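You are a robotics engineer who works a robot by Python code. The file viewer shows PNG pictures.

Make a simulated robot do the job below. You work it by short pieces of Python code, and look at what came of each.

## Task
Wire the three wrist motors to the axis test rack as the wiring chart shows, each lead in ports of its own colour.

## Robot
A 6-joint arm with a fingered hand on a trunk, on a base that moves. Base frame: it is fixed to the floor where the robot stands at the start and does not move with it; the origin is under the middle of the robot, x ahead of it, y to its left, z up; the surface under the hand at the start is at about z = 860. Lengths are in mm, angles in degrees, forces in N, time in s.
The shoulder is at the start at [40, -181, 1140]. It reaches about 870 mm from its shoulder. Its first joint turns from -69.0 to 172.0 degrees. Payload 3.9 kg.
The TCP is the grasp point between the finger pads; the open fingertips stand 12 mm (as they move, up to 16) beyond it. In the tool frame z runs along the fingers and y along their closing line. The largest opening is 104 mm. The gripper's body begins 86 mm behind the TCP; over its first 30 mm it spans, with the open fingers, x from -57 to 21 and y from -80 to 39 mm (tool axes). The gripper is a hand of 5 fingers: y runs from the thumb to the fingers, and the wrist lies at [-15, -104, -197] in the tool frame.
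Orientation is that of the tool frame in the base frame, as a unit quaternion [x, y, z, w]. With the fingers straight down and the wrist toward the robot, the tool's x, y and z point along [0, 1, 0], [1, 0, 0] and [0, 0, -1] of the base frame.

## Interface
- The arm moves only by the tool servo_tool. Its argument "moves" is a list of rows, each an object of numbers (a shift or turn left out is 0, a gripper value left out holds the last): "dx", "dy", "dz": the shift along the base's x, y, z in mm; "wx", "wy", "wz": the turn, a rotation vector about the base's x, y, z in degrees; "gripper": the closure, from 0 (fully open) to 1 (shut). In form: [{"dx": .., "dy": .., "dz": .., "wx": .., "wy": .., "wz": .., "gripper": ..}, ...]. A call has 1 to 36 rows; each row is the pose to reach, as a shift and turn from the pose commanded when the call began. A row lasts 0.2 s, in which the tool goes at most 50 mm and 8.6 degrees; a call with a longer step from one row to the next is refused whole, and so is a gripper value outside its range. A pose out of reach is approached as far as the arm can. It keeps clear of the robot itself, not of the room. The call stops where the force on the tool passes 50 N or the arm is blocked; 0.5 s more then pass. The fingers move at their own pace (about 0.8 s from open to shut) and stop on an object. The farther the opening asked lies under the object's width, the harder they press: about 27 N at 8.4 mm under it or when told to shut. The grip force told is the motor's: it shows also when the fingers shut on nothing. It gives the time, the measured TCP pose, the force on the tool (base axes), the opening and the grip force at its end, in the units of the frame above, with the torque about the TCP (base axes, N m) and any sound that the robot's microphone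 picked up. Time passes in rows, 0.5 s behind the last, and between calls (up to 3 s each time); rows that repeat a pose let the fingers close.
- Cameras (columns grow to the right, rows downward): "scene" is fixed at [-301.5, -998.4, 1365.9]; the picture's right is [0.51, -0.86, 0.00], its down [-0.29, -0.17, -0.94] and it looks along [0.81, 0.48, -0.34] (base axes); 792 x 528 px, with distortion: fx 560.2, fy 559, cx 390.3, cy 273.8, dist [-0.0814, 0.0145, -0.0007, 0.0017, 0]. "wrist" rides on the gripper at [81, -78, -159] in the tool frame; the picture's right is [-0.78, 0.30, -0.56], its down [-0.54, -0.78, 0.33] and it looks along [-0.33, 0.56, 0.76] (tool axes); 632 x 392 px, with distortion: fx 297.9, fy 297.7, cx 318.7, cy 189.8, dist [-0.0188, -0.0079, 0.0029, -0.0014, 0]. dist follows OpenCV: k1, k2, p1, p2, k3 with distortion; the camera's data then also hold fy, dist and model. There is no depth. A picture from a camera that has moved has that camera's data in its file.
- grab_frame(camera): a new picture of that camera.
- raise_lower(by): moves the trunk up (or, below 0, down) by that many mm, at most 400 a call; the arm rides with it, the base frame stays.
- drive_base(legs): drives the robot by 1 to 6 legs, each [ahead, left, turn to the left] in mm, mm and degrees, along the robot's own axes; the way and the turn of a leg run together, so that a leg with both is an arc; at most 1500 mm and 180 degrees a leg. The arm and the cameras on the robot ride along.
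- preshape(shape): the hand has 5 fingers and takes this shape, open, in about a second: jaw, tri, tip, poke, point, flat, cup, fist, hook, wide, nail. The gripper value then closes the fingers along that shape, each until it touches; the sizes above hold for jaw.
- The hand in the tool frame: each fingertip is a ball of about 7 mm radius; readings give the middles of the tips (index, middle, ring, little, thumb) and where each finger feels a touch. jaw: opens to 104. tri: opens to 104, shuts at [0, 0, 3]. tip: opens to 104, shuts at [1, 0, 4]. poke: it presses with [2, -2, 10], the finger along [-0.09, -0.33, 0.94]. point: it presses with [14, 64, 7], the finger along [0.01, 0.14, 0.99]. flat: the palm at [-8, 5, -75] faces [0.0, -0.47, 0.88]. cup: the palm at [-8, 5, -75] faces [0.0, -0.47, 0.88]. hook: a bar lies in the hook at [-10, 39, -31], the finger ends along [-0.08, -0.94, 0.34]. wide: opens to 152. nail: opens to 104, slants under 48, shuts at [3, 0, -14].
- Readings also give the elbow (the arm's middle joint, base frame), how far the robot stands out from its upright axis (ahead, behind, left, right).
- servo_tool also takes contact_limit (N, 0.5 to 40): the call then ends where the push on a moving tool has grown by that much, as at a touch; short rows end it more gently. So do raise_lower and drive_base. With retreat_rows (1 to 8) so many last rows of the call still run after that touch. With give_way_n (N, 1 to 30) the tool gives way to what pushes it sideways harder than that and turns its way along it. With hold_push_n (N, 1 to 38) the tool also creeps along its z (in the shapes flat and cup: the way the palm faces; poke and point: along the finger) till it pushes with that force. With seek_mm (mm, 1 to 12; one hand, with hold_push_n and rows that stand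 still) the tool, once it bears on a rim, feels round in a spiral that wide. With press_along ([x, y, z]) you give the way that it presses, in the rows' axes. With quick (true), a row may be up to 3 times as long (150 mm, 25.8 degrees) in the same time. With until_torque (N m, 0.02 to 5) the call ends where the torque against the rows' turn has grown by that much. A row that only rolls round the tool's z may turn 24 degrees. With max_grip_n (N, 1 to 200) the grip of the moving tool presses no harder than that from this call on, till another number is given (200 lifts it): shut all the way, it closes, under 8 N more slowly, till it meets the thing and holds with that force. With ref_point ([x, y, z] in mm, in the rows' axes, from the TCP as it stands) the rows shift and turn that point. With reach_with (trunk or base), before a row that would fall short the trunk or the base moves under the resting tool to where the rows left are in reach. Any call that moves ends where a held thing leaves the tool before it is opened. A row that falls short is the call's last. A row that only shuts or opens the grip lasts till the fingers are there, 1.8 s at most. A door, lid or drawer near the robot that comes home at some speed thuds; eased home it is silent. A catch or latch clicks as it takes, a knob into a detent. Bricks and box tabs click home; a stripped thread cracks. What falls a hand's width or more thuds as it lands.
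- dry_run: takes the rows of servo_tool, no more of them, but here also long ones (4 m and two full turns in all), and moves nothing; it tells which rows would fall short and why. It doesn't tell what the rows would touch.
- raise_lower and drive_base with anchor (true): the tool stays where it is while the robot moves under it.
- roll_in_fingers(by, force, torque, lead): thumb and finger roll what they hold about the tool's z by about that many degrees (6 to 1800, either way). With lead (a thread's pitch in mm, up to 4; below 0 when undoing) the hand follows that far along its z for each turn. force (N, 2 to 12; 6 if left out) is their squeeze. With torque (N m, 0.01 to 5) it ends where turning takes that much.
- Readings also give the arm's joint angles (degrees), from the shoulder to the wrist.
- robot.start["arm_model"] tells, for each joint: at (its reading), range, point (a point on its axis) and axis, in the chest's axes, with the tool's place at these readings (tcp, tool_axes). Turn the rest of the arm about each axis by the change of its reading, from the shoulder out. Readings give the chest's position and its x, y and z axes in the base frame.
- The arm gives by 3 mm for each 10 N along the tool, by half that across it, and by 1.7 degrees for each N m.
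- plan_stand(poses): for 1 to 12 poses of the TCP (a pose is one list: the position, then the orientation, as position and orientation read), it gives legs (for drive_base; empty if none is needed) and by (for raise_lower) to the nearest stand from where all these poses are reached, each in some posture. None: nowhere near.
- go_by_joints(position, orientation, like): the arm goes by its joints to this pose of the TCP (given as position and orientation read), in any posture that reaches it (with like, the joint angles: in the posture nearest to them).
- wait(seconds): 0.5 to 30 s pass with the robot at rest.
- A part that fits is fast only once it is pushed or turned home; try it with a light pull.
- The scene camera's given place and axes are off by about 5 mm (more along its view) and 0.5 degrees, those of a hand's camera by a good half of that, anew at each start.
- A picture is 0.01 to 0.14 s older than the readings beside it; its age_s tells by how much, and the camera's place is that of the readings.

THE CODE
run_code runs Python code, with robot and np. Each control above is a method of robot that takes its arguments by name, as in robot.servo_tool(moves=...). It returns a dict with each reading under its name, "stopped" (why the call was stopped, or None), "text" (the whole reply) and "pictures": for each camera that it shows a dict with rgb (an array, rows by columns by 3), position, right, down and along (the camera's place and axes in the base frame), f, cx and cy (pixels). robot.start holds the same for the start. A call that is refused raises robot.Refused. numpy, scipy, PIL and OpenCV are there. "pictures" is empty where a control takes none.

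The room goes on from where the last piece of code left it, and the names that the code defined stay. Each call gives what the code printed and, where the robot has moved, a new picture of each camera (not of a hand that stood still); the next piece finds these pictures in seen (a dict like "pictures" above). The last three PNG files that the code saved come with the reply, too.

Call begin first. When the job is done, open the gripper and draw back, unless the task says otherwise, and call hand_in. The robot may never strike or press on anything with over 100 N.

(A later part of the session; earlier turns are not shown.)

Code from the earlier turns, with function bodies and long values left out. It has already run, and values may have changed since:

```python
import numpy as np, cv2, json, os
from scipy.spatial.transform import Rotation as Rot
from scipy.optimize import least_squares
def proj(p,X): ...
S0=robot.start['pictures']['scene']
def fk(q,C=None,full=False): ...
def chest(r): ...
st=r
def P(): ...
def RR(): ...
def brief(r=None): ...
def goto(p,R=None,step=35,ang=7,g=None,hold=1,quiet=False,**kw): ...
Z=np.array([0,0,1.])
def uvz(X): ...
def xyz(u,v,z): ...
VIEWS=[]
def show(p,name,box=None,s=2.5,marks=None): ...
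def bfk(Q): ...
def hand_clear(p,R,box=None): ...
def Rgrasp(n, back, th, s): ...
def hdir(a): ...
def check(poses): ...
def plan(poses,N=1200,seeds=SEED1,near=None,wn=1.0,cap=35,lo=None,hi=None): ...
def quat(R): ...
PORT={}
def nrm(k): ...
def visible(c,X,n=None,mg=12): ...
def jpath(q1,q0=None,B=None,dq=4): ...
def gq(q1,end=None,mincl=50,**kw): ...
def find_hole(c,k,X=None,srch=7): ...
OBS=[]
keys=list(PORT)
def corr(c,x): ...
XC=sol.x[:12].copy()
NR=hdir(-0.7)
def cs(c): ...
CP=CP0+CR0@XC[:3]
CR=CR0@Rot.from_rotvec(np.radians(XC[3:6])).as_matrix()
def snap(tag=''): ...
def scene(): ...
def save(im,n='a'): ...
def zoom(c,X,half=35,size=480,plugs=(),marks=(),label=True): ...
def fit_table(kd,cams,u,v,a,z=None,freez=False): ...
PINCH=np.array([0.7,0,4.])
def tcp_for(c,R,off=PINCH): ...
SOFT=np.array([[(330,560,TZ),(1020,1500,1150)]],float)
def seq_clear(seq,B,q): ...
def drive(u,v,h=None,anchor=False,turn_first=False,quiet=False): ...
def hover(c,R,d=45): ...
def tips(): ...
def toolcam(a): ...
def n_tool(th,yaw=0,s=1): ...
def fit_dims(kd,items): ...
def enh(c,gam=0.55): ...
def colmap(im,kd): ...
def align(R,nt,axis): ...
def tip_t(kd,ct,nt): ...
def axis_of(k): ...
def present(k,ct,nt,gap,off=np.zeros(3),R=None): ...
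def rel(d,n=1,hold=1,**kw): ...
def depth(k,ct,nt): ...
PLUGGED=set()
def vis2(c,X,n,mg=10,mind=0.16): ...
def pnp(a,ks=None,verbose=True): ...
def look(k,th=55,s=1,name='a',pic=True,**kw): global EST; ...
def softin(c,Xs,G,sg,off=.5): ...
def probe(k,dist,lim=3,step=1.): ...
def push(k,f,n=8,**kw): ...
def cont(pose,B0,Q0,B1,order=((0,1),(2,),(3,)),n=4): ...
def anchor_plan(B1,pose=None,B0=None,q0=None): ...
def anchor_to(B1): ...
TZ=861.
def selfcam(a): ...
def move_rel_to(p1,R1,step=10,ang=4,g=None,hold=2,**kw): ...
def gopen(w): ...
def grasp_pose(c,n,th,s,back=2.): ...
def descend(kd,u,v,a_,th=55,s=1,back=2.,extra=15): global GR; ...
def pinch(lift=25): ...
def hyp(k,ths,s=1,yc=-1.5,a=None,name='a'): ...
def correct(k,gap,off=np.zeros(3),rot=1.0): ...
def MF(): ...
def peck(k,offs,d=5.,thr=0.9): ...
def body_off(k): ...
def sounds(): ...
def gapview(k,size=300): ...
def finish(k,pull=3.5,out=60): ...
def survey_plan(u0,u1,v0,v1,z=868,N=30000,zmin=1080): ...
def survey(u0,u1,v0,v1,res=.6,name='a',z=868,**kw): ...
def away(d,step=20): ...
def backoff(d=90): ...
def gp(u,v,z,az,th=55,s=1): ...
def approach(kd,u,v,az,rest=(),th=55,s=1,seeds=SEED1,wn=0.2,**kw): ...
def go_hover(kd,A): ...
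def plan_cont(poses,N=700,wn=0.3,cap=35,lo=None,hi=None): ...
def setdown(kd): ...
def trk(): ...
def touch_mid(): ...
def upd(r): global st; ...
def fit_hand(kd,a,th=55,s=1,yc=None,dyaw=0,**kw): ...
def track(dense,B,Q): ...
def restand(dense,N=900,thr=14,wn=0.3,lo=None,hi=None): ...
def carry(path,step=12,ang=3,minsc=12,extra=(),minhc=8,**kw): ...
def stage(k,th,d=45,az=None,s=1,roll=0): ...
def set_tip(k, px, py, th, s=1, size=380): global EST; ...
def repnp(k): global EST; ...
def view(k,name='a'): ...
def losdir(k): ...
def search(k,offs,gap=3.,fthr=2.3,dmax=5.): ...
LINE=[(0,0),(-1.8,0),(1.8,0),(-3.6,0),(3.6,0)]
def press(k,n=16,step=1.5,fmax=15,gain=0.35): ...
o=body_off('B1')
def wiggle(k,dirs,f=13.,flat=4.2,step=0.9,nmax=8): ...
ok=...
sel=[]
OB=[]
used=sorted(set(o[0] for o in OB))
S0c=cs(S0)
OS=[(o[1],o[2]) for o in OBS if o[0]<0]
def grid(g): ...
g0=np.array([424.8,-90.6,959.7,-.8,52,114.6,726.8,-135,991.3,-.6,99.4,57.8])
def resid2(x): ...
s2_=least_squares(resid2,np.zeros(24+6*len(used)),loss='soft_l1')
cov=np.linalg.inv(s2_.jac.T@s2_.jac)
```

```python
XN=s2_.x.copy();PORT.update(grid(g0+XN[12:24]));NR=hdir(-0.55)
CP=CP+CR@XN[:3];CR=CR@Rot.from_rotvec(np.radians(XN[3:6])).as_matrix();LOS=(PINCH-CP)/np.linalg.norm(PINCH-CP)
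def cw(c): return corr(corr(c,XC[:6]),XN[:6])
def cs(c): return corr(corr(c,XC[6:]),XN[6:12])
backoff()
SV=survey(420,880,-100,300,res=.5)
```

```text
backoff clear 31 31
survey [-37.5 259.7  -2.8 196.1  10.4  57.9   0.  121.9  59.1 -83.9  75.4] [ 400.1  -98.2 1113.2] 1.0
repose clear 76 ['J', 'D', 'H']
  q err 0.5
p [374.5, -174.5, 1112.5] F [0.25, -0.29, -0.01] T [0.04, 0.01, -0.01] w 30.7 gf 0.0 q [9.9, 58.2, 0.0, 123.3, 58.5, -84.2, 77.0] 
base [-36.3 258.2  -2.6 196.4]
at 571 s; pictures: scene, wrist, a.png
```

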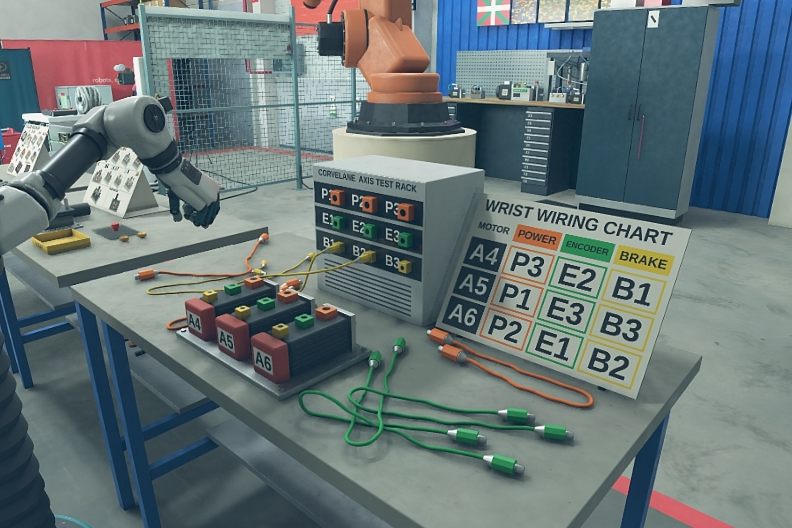

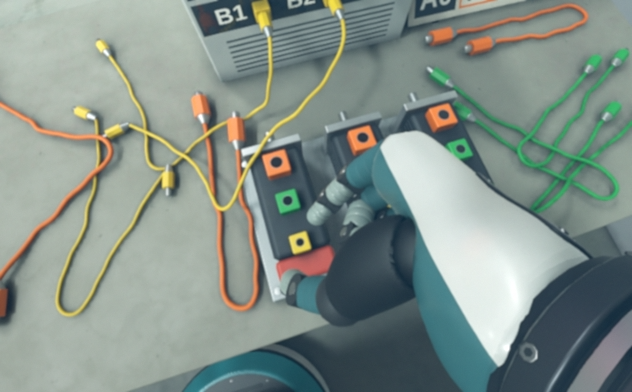

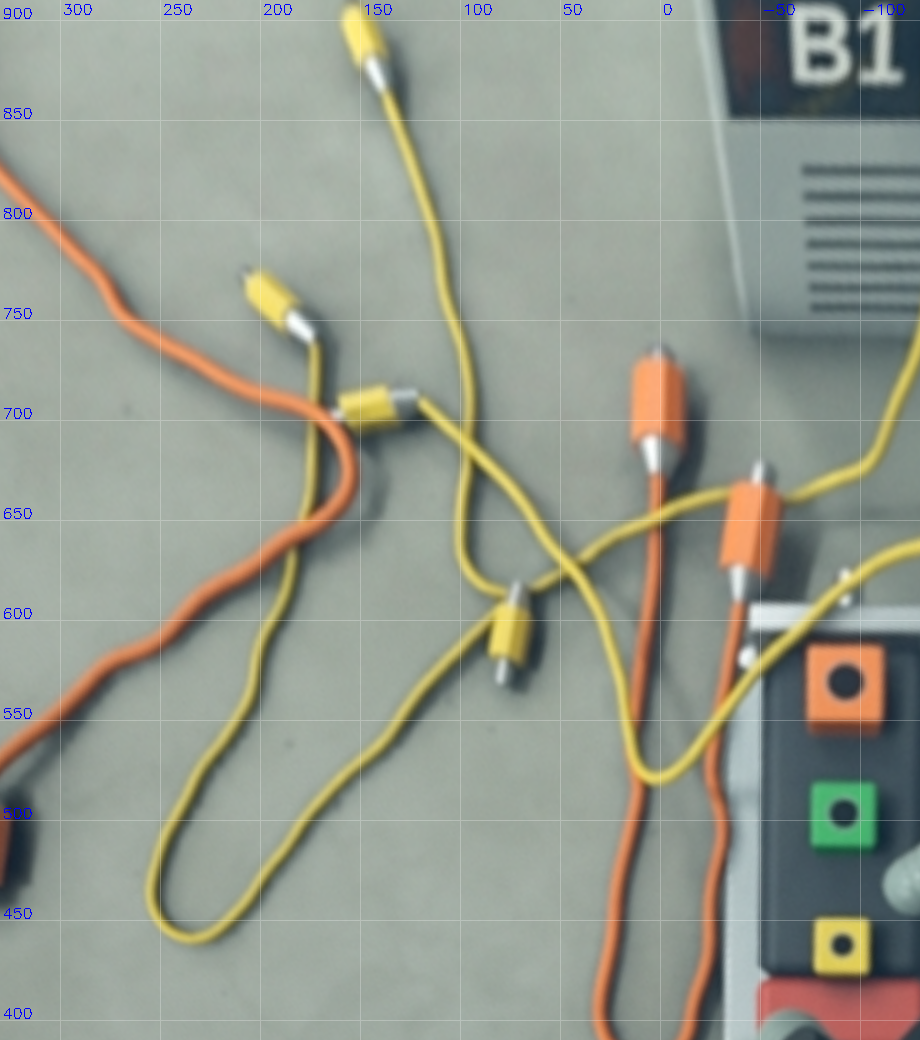

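```python
x,_=fit_table('B',[SV],706,147,100);print(x)
def mp(u,v,z,az,th=55,pitch=90):
    # hand pose with the plug pitched nose-down by 'pitch', having pointed along az
    n=hdir(az)*np.cos(np.radians(pitch))-Z*np.sin(np.radians(pitch));b=hdir(az)*np.sin(np.radians(pitch))+Z*np.cos(np.radians(pitch))
    return tcp_for(xyz(u,v,z),Rgrasp(n,b,th,1))
rest=[mp(670,120,960,105,52,20),mp(600,40,1050,125,52,90)]
A=approach('B',x[0],x[1],x[2],rest,th=52,N=1500)
for az in(120,135,150): print(az,np.round(hand_clear(*stage('A6B',55,-15,az))),end=' ');plan([mp(450,-380,1150,az),stage('A6B',55,30,az),stage('A6B',55,-25,az)],N=1500)
```

```text
[705.5 144.1 102.4 869.1]
hand clear [ 9. 12.]
stand [-19.7  34.8  43.9 195. ] score 30.3 q0 [ 24.8  36.9   0.   81.   47.4 -57.8  37.3] q1 [ 12.7   8.4   0.  106.  -38.9 -80.1 -15.7]
120 [18.  4.] stand [-84.1 252.6  -8.2 171.3] score 50.4 q0 [ 36.   41.    0.   85.9  33.2 -59.8 -61.2] q1 [ 13.8  31.3   0.   87.   20.4 -38.7 -55.1]
135 [19.  4.] stand [-73.9 232.2 -14.6 163.7] score 49.0 q0 [ 42.6  36.2   0.   83.8  49.7 -66.  -81.6] q1 [ 18.6  29.6   0.   88.8  45.5 -45.8 -84.3]
150 [20.  4.] stand [-75.3 206.9 -13.5 175.8] score 44.9 q0 [ 41.8  41.3   0.   80.8  68.5 -69.1 -96.2] q1 [  18.2   35.2    0.    85.9   68.4  -50.  -104.2]
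at 571 s; pictures: none, as the robot has not moved
```

```python
go_hover('B',A);descend('B',705.5,145,102,th=52,back=4,extra=13)
```

```text
repose clear 63 ['D', 'H', 'J']
  q err 0.6
p [718.1, 2.4, 1021.5] F [-0.02, 0.33, 0.2] T [0.0, 0.0, -0.01] w 30.7 gf 0.0 q [23.0, 37.7, 0.0, 83.6, 47.0, -57.7, 39.1] 
base [-22.8  32.   44.2 195.7]
path score 41.0 endq [ 20.3  32.4   0.   69.7  50.5 -45.2  26.3] hand clear [49. 12.]
plug [704.  145.9 102.2 869.1]
plug [703.1 144.9 101.7 869.1]
at 583 s; pictures: scene, wrist, a.png
```

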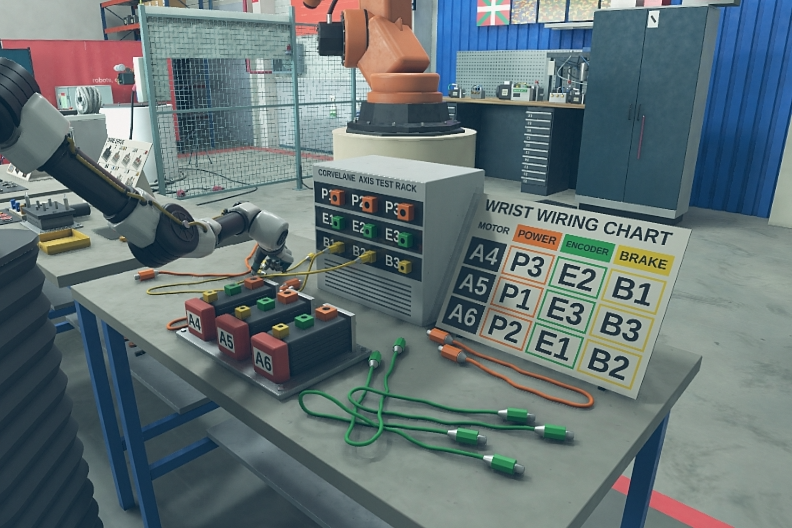

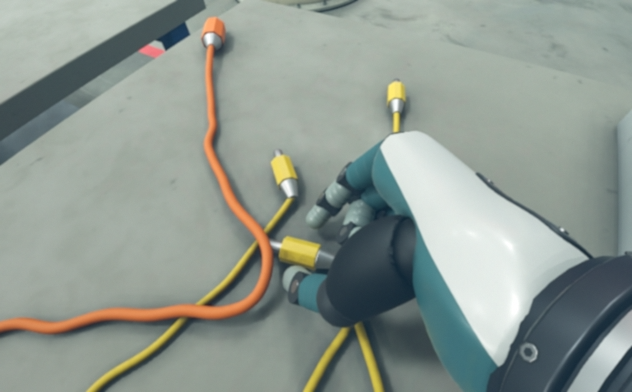

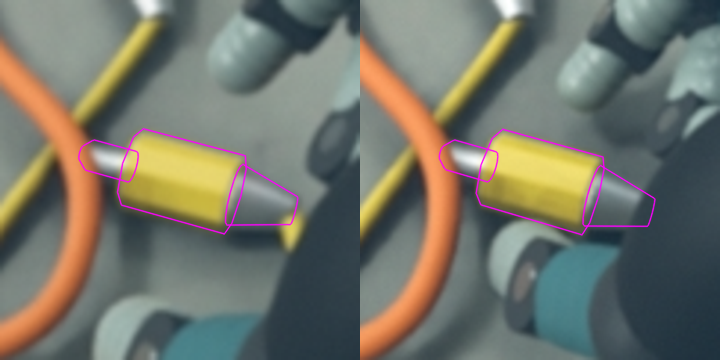

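```python
pinch(lift=3);assert st['grip_width']>5
rel(-GR['n']*14+3*Z,3);rel(25*Z,3)
carry(rest+[mp(520,-60,1120,130,52)])
a=snap();print(fit_hand('B',a,52)[0])
save(np.hstack([zoom(enh(toolcam(a),.8),PINCH,32,400),show(scene(),None,(170,170,430,330),2.5)]),'b')
```

```text
touch z [869.4 870.6] ['touch: [[-5.5, 22.7, 11.9], -, -, -, -]'] [-0.9, 0.0, 1.2]
4 9.9 3.9 871.8 | 8 11.0 8.3 871.6 | 14 9.6 13.5 872.7 | 200 8.0 27.0 872.9 | 
p [717.6, -1.2, 872.6] F [0.4, -0.18, -0.41] T [0.0, -0.01, 0.01] w 8.6 gf 11.5 q [25.4, 29.0, 0.0, 58.4, 51.1, -41.8, 19.3] 
   > touch: [[1.4, 7.9, 4.1], -, -, -, [0.5, -6.7, 3.2]]
in hand [ 4.3 -1.   1.  51.9 -5.6]
restand [-200.   208.2   28.1  184.3] covers 3 / 3 score 41.8
anchor score 30.8 1 ((0, 1), (2,), (3,)) [ 32.8  24.3   0.   77.1 -11.1 -58.8 -28.6]
base [-200.2  209.4   28.1  187. ] drift [-0.3  3.1  0.6] q [32.0, 24.2, 0.0, 79.0, -11.6, -60.2, -28.3] w 8.6
p [495.7, -157.8, 1123.4] F [-0.28, 0.42, 0.11] T [0.03, 0.01, 0.02] w 8.6 gf 12.4 q [13.8, 48.7, 0.0, 102.8, 9.6, -67.1, -19.6] 
   > touch: [[-0.1, 8.3, 3.8], -, -, -, [0.1, -8.3, 2.6]]
[ 3.5  0.4  0.9 52.1  1.1]
at 617 s; pictures: scene, wrist, a.png, b.png
```

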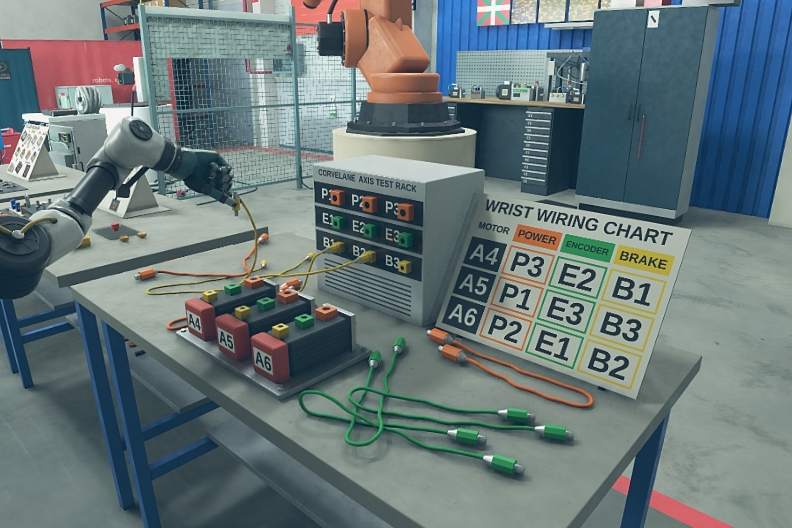

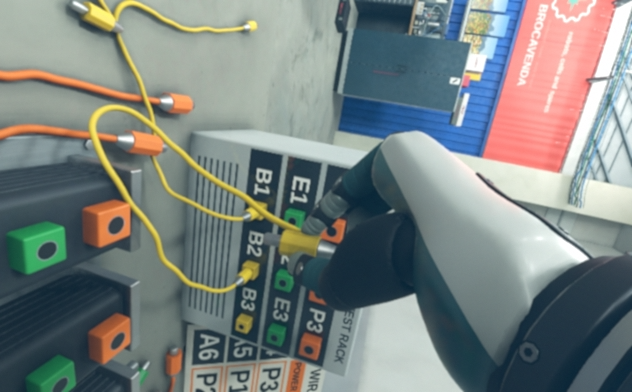

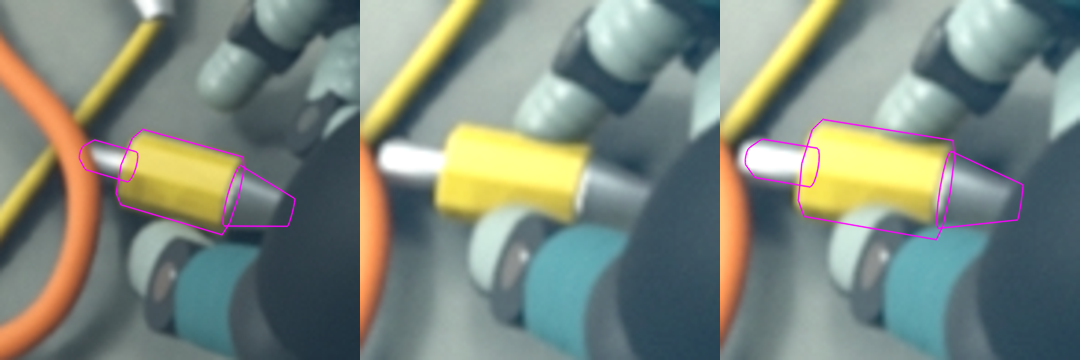

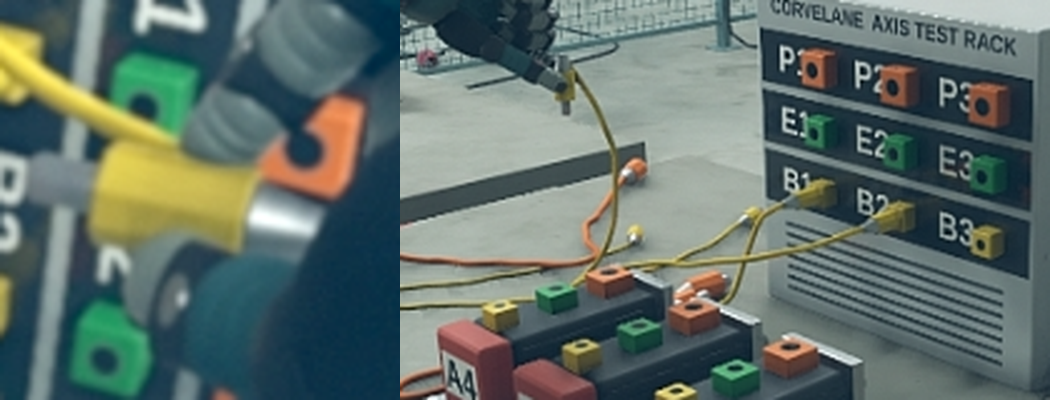

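```python
carry([mp(500,-100,1300,135,52),mp(500,-300,1340,135,52),mp(490,-440,1280,135,52)],step=14)
save(show(scene(),None,(170,100,480,400),2.5),'b')
```

```text
restand [-200.   149.2   10.4  195. ] covers 15 / 15 score 26.6
anchor score 25.6 1 ((0, 1), (3,), (2,)) [ 39.7   2.6   0.   82.9 -13.5 -64.  -49.4]
base [-197.6  152.2   10.7  185.1] drift [ 3.7  1.7 -1.6] q [40.3, 2.3, 0.0, 84.4, -14.1, -65.9, -50.0] w 8.6
p [395.2, -523.9, 1283.7] F [-0.42, 0.13, -0.11] T [-0.07, 0.03, -0.02] w 8.6 gf 12.7 q [62.5, 52.1, 0.0, 60.9, 44.9, -70.6, -80.1] 
   > touch: [[-0.5, 7.9, 3.8], -, -, -, [-0.1, -7.6, 3.6]]
at 633 s; pictures: scene, wrist, b.png
```

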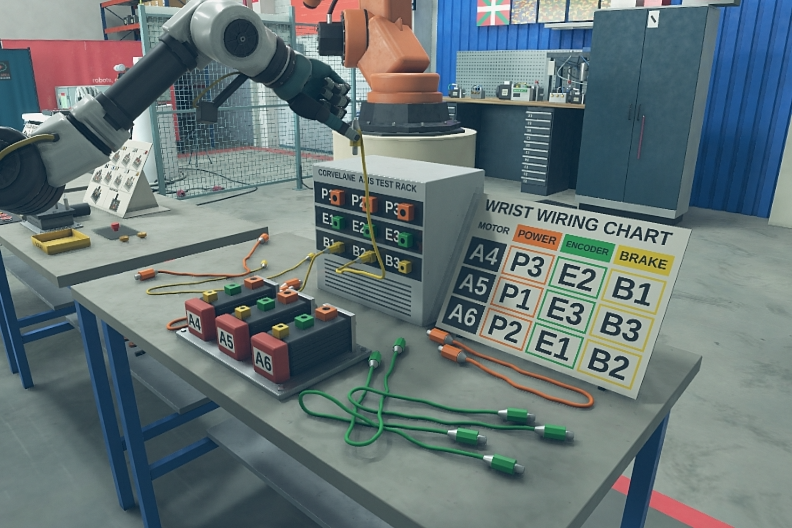

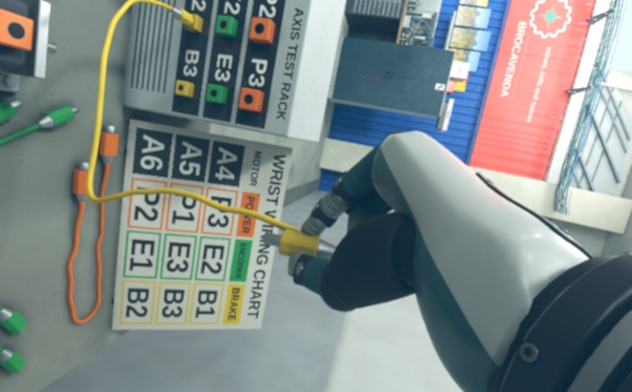

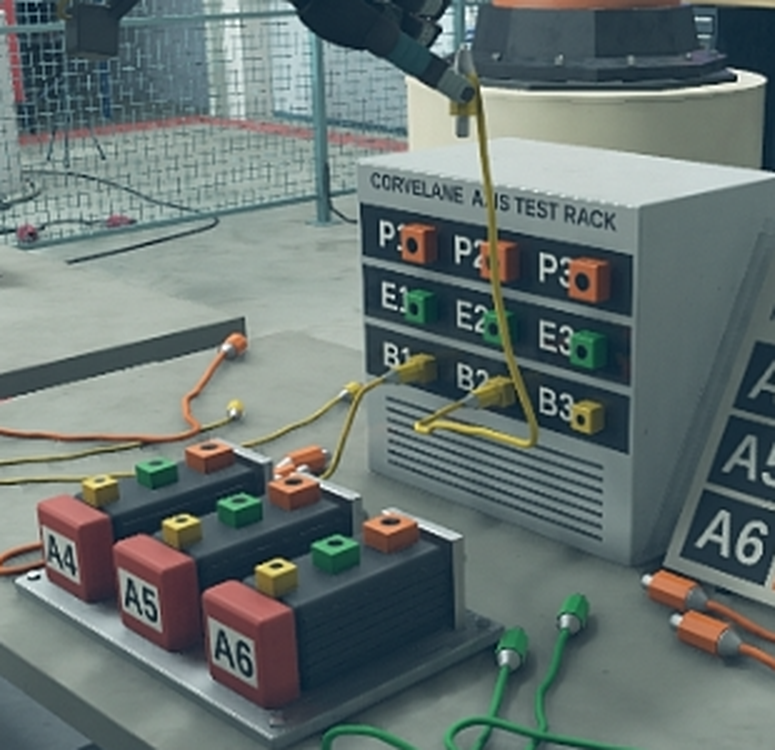

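```python
carry([mp(500,-390,1150,135,53),mp(450,-345,1070,135,54),stage('A6B',55,22,135)],extra=[stage('A6B',58,-25,135)],minsc=20,thr=24)
look('A6B',th=56,pic=False);hyp('A6B',(52,58,64),yc=None)
```

```text
p [346.5, -394.1, 1013.3] F [-0.16, 0.32, -0.04] T [0.02, 0.0, -0.01] w 8.6 gf 12.4 q [0.0, 51.1, 0.0, 93.6, 24.9, -33.0, -37.1] 
   > touch: [[0.2, 7.8, 3.7], -, -, -, [-0.5, -7.2, 3.5]]
pnp ['A5B', 'A5E', 'A5P', 'A6B', 'A6E', 'A6P'] shift uvz [1.5 1.4 1.2] [0.03, -0.08, 0.11] res 0.3
fit [ 3.5 -2.1  1.  56.  -7. ] tip-port uvz [-3.9 -2.3 24.5] axis err [ 3.8 -5.6  0. ]
52 [ 3.2 -1.8  1.  51.9 -5. ]
58 [ 3.6 -2.1  1.  58.1 -8.8]
64 [ 4.1 -2.6  1.  63.9 -9.7]
at 640 s; pictures: scene, wrist, a.png
```

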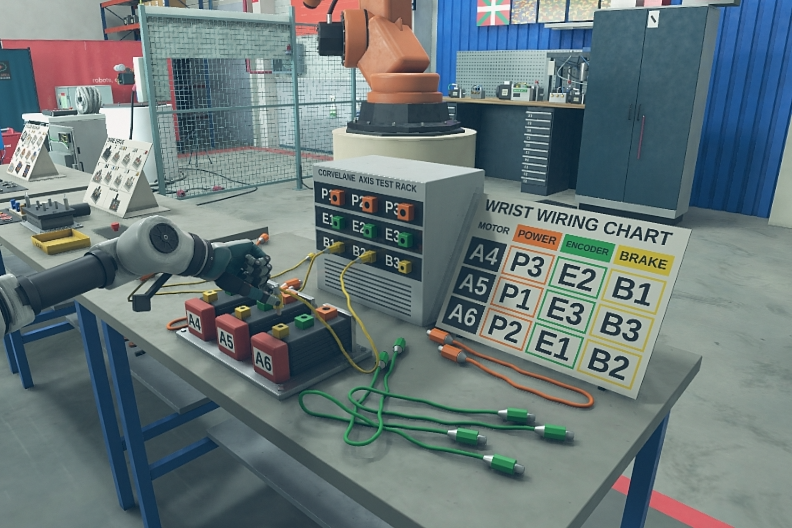

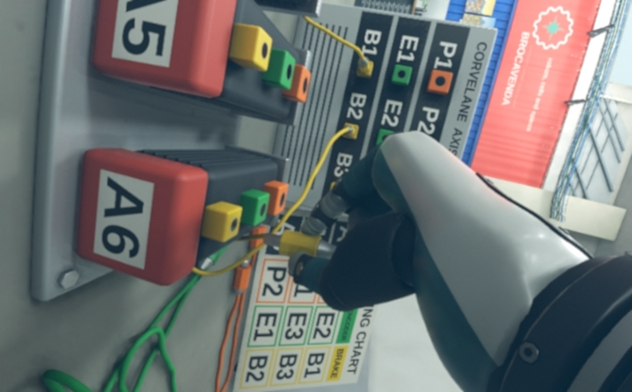

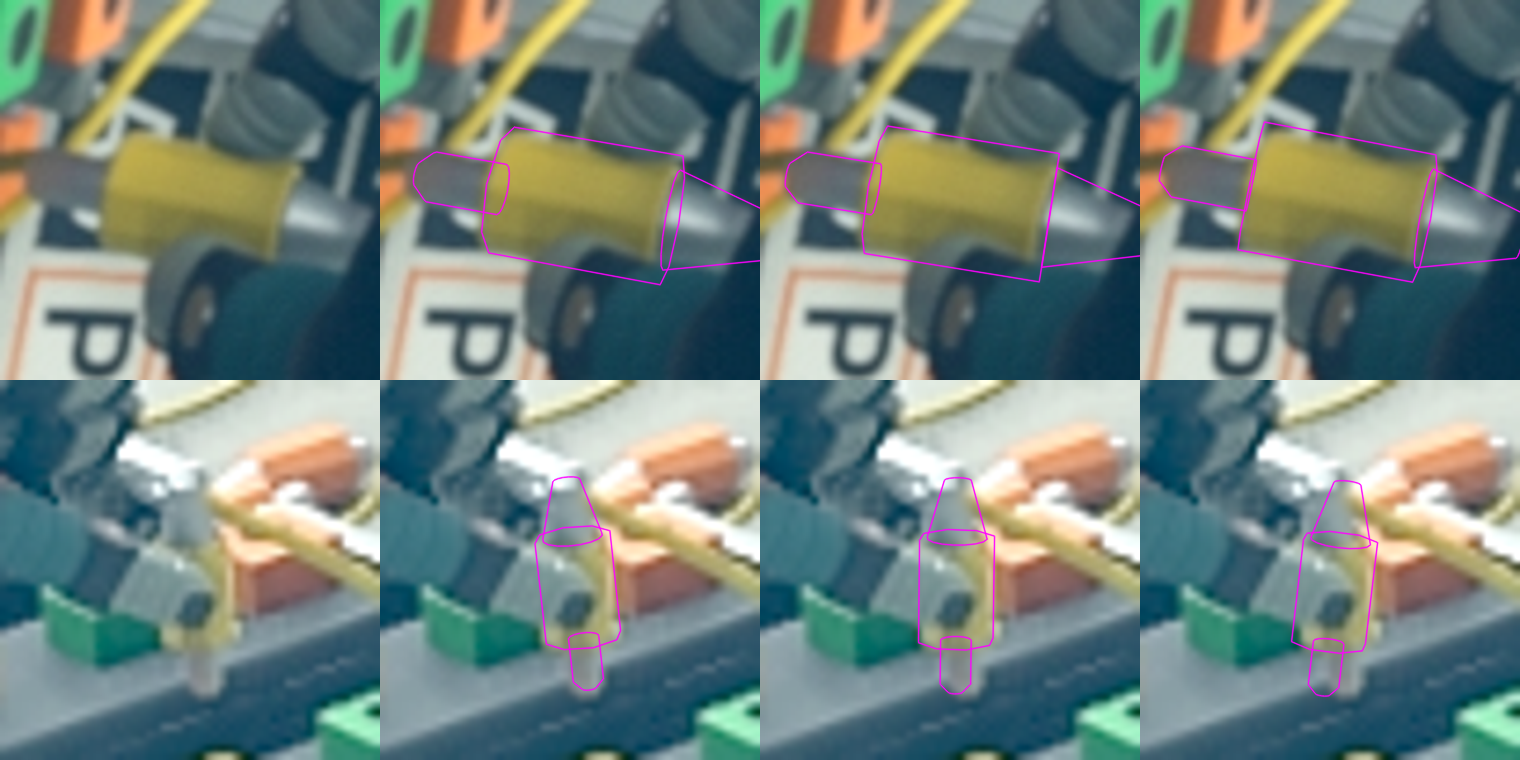

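```python
k='A6B';set_tip(k,29,176,52.5);repnp(k);correct(k,9,rot=1);repnp(k);correct(k,3,rot=0);repnp(k);view(k,'a')
ok=search(k,LINE);repnp(k);view(k,'b')
```

```text
axial 4.2 (fit 3.3 ) yaw -6.9 y -0.9
pnp ['A5B', 'A5E', 'A5P', 'A6B', 'A6E', 'A6P'] shift uvz [1.4 1.6 1.3] [0.02, -0.07, 0.07] res 0.3
tip-port [-2.8 -3.2 24. ]
corr [  1.1  -0.2 -14.6]
pnp ['A5B', 'A5E', 'A5P', 'A6B', 'A6E', 'A6P'] shift uvz [0.8 1.3 2. ] [0.04, -0.13, -0.02] res 0.2
tip-port [ 1.  -0.7  9.3]
corr [-1.   0.7 -6.3]
pnp ['A5B', 'A5E', 'A5P', 'A6B', 'A6E'] shift uvz [0.1 0.9 1.1] [-0.03, 0.0, 0.05] res 0.2
tip-port [-0.1  0.1  2.2]
off (0, 0) [0.4, 0.5, 0.9, 2.1] lat [0.4 0.6 0. ]
pnp ['A5B', 'A5E', 'A5P'] shift uvz [0.4 0.  1.7] [0.14, 0.01, 0.02] res 0.2
tip-port [-1.5  0.5 -4.4]
at 647 s; pictures: scene, wrist, a.png, b.png
```

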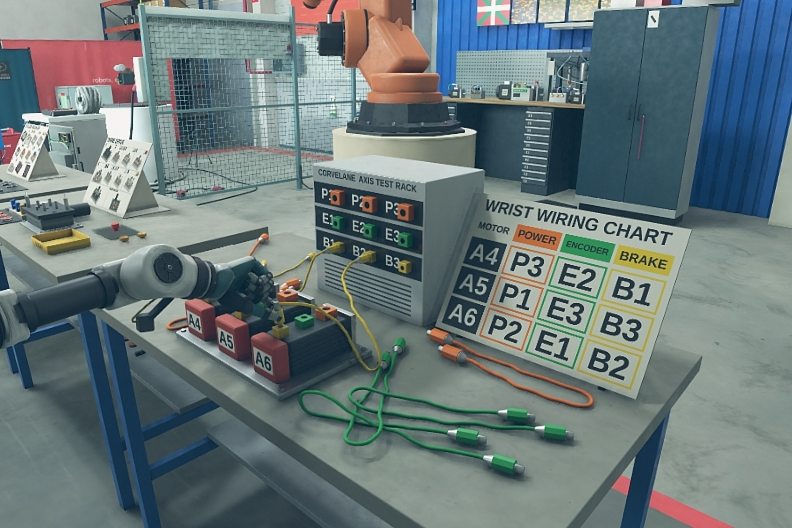

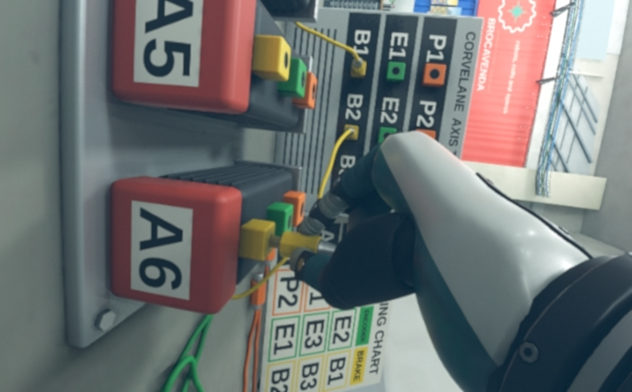

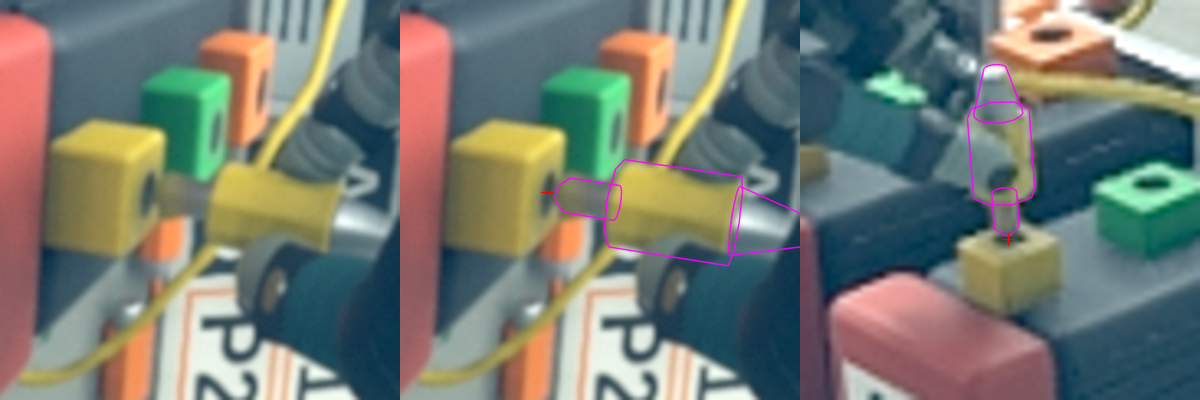

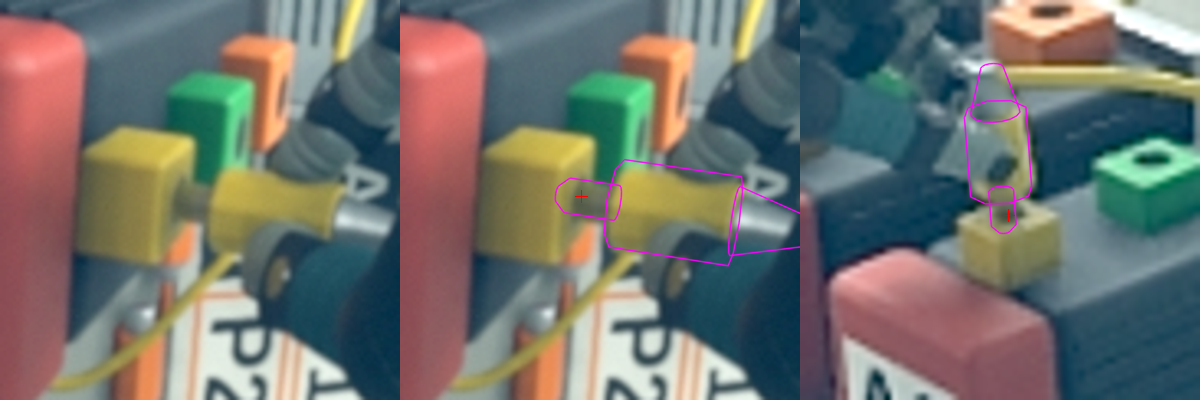

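```python
def home(k,n=14):
    ok=press(k,n)
    if ok: rel(axis_of(k)*1.0,1,hold=1);finish(k)
    else: repnp(k);view(k)
    return ok
home('A6B')
```

```text
0.7:2.7(0.3,0.9) 1.0:4.8(0.2,0.5) 1.3:5.9(0.2,1.3) 2.3:6.0(0.5,0.8) 2.4:6.9(0.8,0.8) 4.5:10.1(-0.1,0.0) 4.8:11.8(0.0,0.0) 4.5:13.6(-0.1,-0.2) 4.7:14.5(-0.3,-0.6) 5.0:16.6(-1.2,-0.8)
pnp ['A5B', 'A5E'] shift uvz [0.1 0.4 1.3] [0.12, -0.03, 0.01] res 0.1
tip-port [ 0.3  1.7 -9.8]
at 657 s; pictures: scene, wrist, a.png
```

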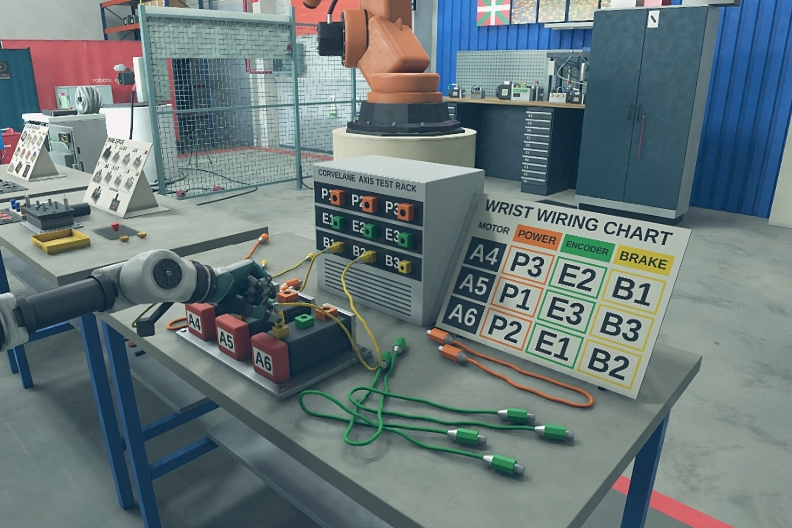

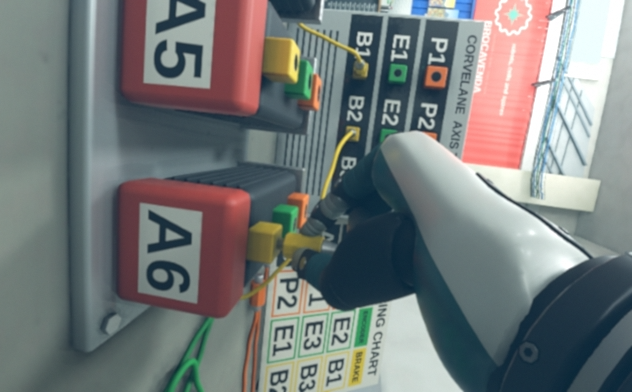

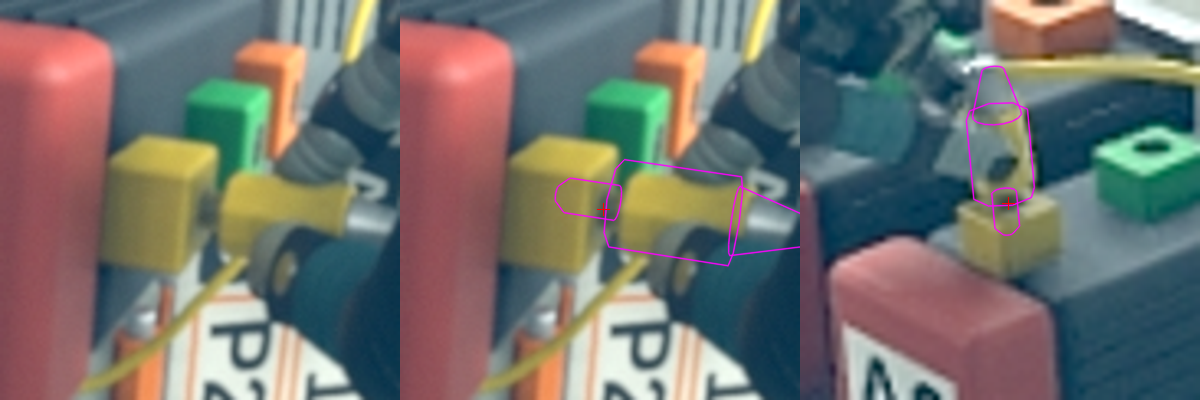

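```python
k='A6B';e1,e2=losdir(k)
ok=wiggle(k,[-e1,e1,e2,-e2],f=14.5,flat=3.3,nmax=9)
if ok: rel(axis_of(k)*1.0,1,hold=1);finish(k)
else: repnp(k);view(k)
```

```text
[ 0.9 -0.4  0. ] -0.2:15.5(-1.2,1.1) 1.4:13.8(-1.7,0.7) 1.5:13.0(-2.6,1.5) 4.7:11.4(-3.2,1.2) ['heard: snap']
pull [-0.9 -0.1 -3.4] []
[-0.1  0.1 -0.4] []
p [321.3, -357.6, 1017.3] F [-0.12, -0.03, 0.11] T [-0.04, 0.0, -0.03] w 34.4 gf 0.1 q [-13.4, 57.6, 0.0, 101.0, 10.1, -25.0, -9.0]
at 670 s; pictures: scene, wrist, a.png
```

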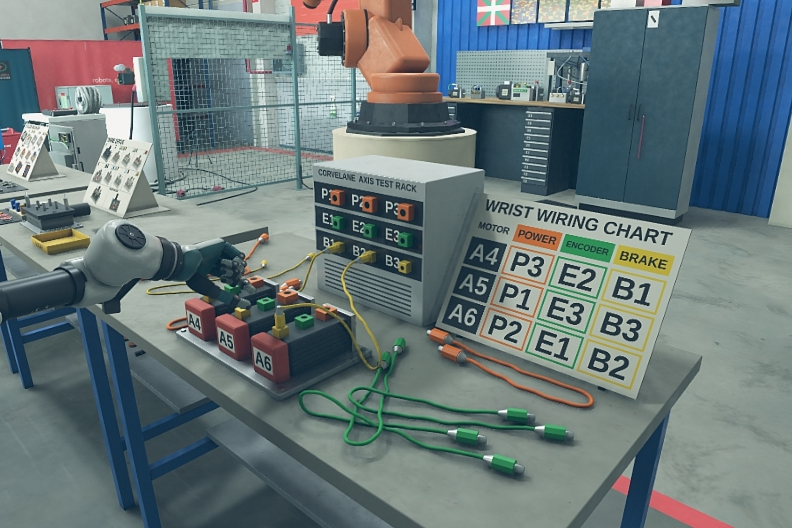

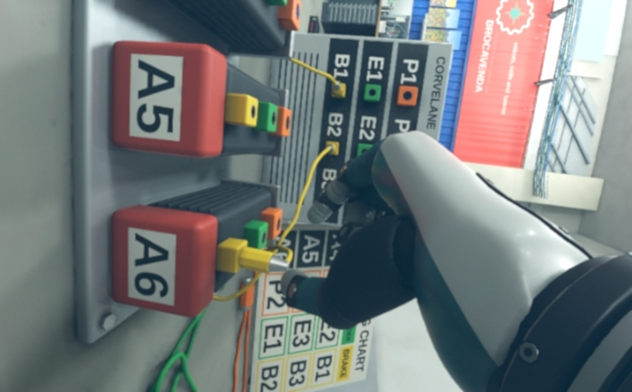

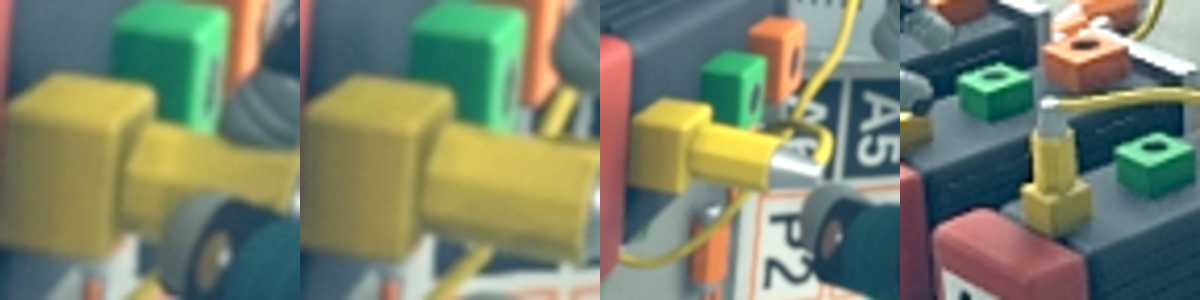

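```python
SOFT=np.vstack([SOFT,[[(400,-380,TZ),(720,-50,1020)]]])
def rise(d=100):
    sc,hc=check([(P()+d*Z,RR())])
    if sc>5: goto(P()+d*Z,step=25,quiet=True)
    else: backoff()
rise(120)
SV=survey(420,880,-100,300,res=.55)
```

```text
path score -99.0 endq [0. 0. 0. 0. 0. 0. 0.] hand clear [83.  4.]
backoff clear -5 -5
survey [-223.1  206.9   27.6  185.7  -19.8  117.3    0.   117.    85.2  -27.4  -84.5] [ 428.3   59.  1157.3] 1.0
repose clear 82 ['J', 'D', 'H', 'J']
  q err 38.6
  q err 64.1
p [430.9, -25.5, 1158.0] F [-0.1, -0.29, -0.39] T [0.01, 0.0, -0.01] w 34.7 gf 0.0 q [23.4, 53.7, 0.0, 115.9, 58.6, -91.9, -104.4] 
base [-226.9  208.5   27.8  185.9]
at 682 s; pictures: scene, wrist, a.png
```

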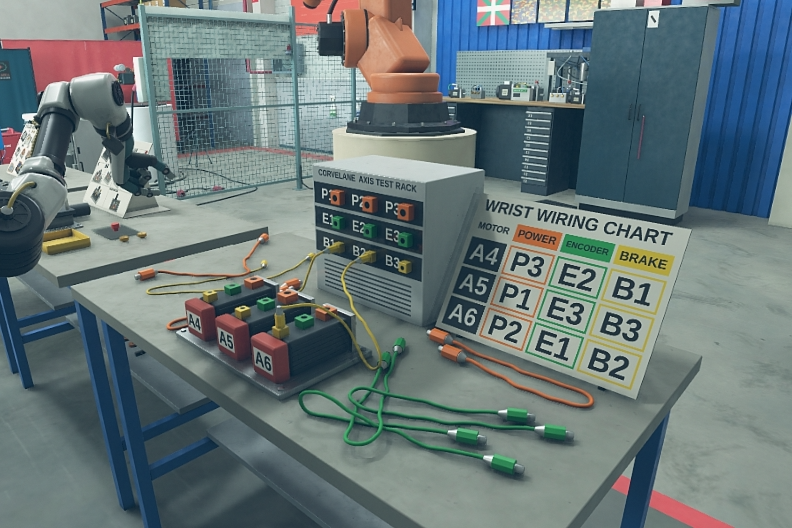

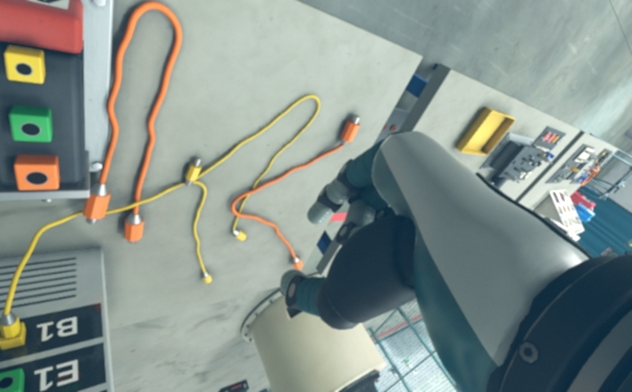

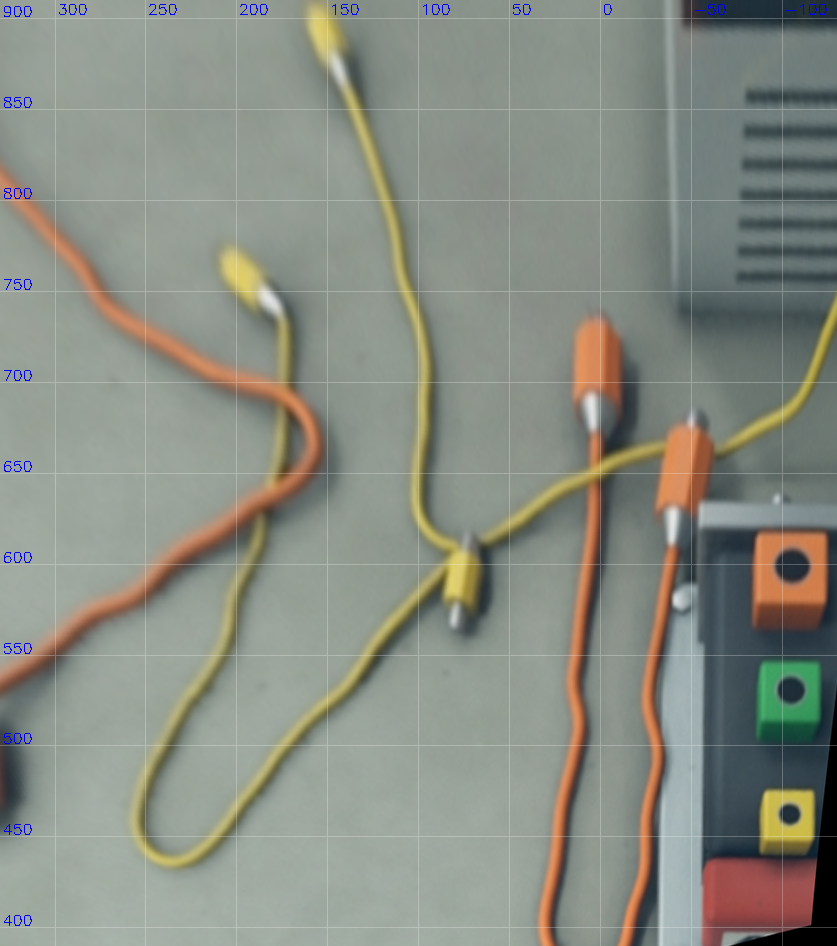

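```python
def dets(Q):
    t,R,ps,axs=bfk(Q);J=np.concatenate([np.cross(axs,t[:,None]-ps),200*axs],2)
    return np.sign(np.linalg.det(J)),np.linalg.svd(J,compute_uv=False)[:,-1]
_gq=gq
def gq(q1,end=None,mincl=50,**kw):
    q0=np.array(st['joint angles'],float);Q=q0+(q1-q0)*np.linspace(0,1,25)[:,None];sg,sv=dets(Q)
    if (sg==sg[0]).all() and sv.min()>14:
        ok=_gq(q1,end,mincl,**kw);assert np.abs(np.array(st['joint angles'])-q1).max()<20;return ok
    t,R,cl,body=jpath(q1);assert cl>mincl and body>5,(cl,body)
    n=max(1,int(np.ceil(np.abs(q1-q0).max()/45)));d0=P()-t[0];ss=[]
    for i in range(1,n+1):
        s=i/n
        if i<n:
            c=[j for j in range(1,24) if abs(j/24-s)<0.45/n and sv[j]>12]
            if not c:continue
            s=min(c,key=lambda j:abs(j/24-s))/24
        q=q0+(q1-q0)*s;T=fk(q,chest(st));dd=P()-fk(np.array(st['joint angles']),chest(st))[:3,3]
        upd(robot.go_by_joints(position=[float(x) for x in T[:3,3]+dd],orientation=quat(T[:3,:3]),like=[float(x) for x in q]))
        e=np.abs(np.array(st['joint angles'])-q).max();print('  gj err',e.round(1),end='')
        if st['stopped']:brief();return False
        assert e<25
    print();return True
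x,_=fit_table('B',[SV,scene()],758,196,47);print(x)
rest=[gp(745,120,900,45,52),mp(680,100,1000,80,52,40)]
A=approach('B',x[0],x[1],x[2],rest,th=52,N=1500)
go_hover('B',A);descend('B',*x[:3],th=52,back=4)
```

```text
[752.9 191.6  49.2 869.1]
hand clear [ 9. 12.]
stand [-14.8 322.6  34.4 195. ] score 40.2 q0 [ 16.4  38.2   0.   84.3   8.5 -59.2  90.1] q1 [  8.2  51.6   0.   92.1  24.1 -74.8  46.8]
repose clear 108 ['J', 'H', 'D', 'J']
  q err 0.5
  q err 0.4
p [773.4, 40.2, 1021.3] F [-0.11, -0.2, 0.21] T [0.05, -0.02, 0.0] w 34.7 gf 0.1 q [17.0, 38.2, 0.0, 86.6, 7.6, -62.0, 90.3] 
base [-20.  316.1  34.8 185.1]
path score 53.7 endq [ 13.1  30.7   0.   73.5  -0.7 -45.5  93.6] hand clear [49. 12.]
plug [754.7 194.2  47.9 869.1]
plug [755.7 192.7  48.1 869.1]
at 702 s; pictures: scene, wrist, a.png
```

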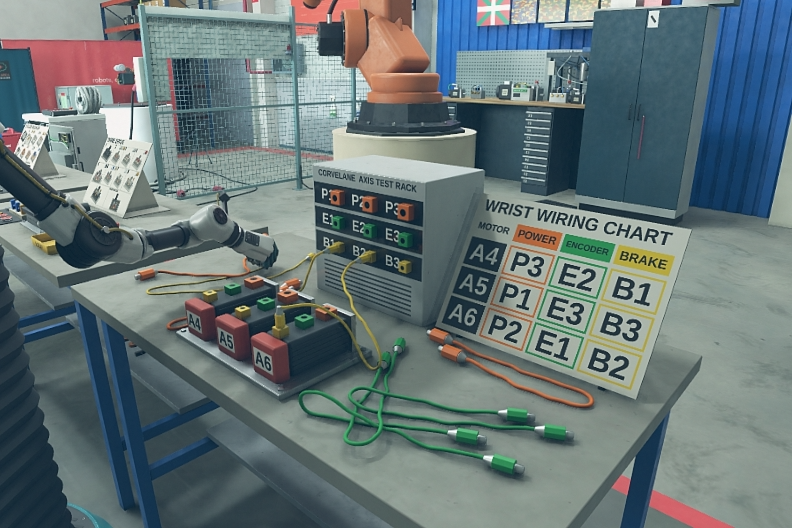

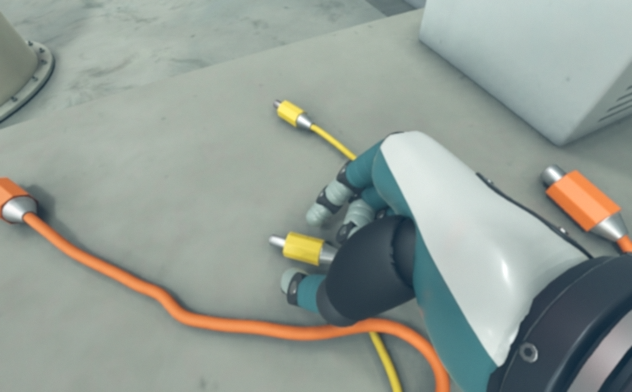

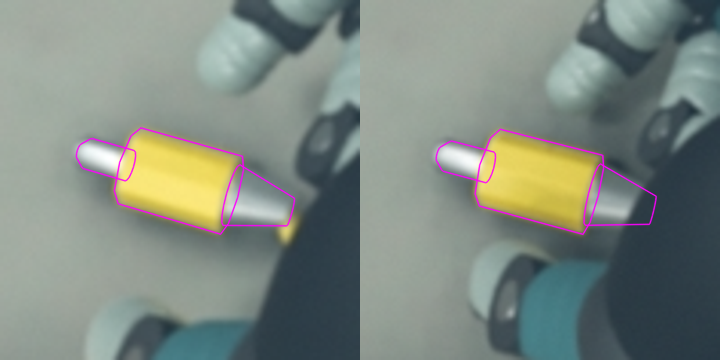

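```python
GR['back']=3;pinch(lift=15);assert st['grip_width']>5
carry(rest+[mp(600,90,1120,110,52)])
save(show(scene(),None,(130,130,390,330),2.5),'b')
carry([mp(540,110,1300,125,52),mp(500,130,1450,130,52,80)],step=14)
save(show(scene(),None,(130,130,390,330),2.5),'c')
```

```text
touch z [869.1 869.9] ['touch: [-, -, -, -, [-4.7, -25.1, 12.4]]'] [0.5, 0.1, 0.8]
4 18.6 4.2 871.0 | 8 15.6 8.3 871.0 | 14 14.6 14.3 871.3 | 200 12.0 26.5 871.0 | 
p [774.4, 37.5, 884.4] F [0.08, 0.23, -0.53] T [0.01, -0.02, 0.02] w 12.6 gf 12.1 q [17.4, 29.1, 0.0, 63.8, -1.4, -40.2, 92.2] 
   > touch: [[1.7, 9.5, 4.3], -, -, -, [1.9, -7.9, 2.1]]
in hand [ 4.9 -0.3  1.  52.  -2.2]
p [604.8, -26.6, 1124.3] F [-0.13, -0.1, -0.08] T [0.0, 0.05, 0.01] w 12.7 gf 12.3 q [2.5, 47.5, 0.0, 121.3, -8.5, -97.0, 2.9] 
   > touch: [[1.6, 9.2, 4.2], -, -, -, [0.4, -6.7, 3.0]]
restand [-200.   437.4    5.9  123.4] covers 9 / 9 score 24.0
anchor score 21.7 1 ((0, 1), (3,), (2,)) [ 71.5   7.5   0.   33.5 -27.  -49.7 -31.1]
base [-194.9  440.7    5.7  125.6] drift [ 1.9  0.1 -0.1] q [69.9, 7.2, 0.0, 36.8, -26.7, -51.3, -32.1] w 12.7
p [512.5, 32.5, 1453.2] F [0.06, 0.14, -0.17] T [0.0, -0.02, 0.01] w 12.7 gf 11.8 q [104.7, 9.0, 0.0, 44.4, -0.3, -93.9, -59.2] 
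   > touch: [[1.6, 9.1, 3.8], -, -, -, [1.1, -6.7, 3.5]]
at 743 s; pictures: scene, wrist, a.png, b.png, c.png
```

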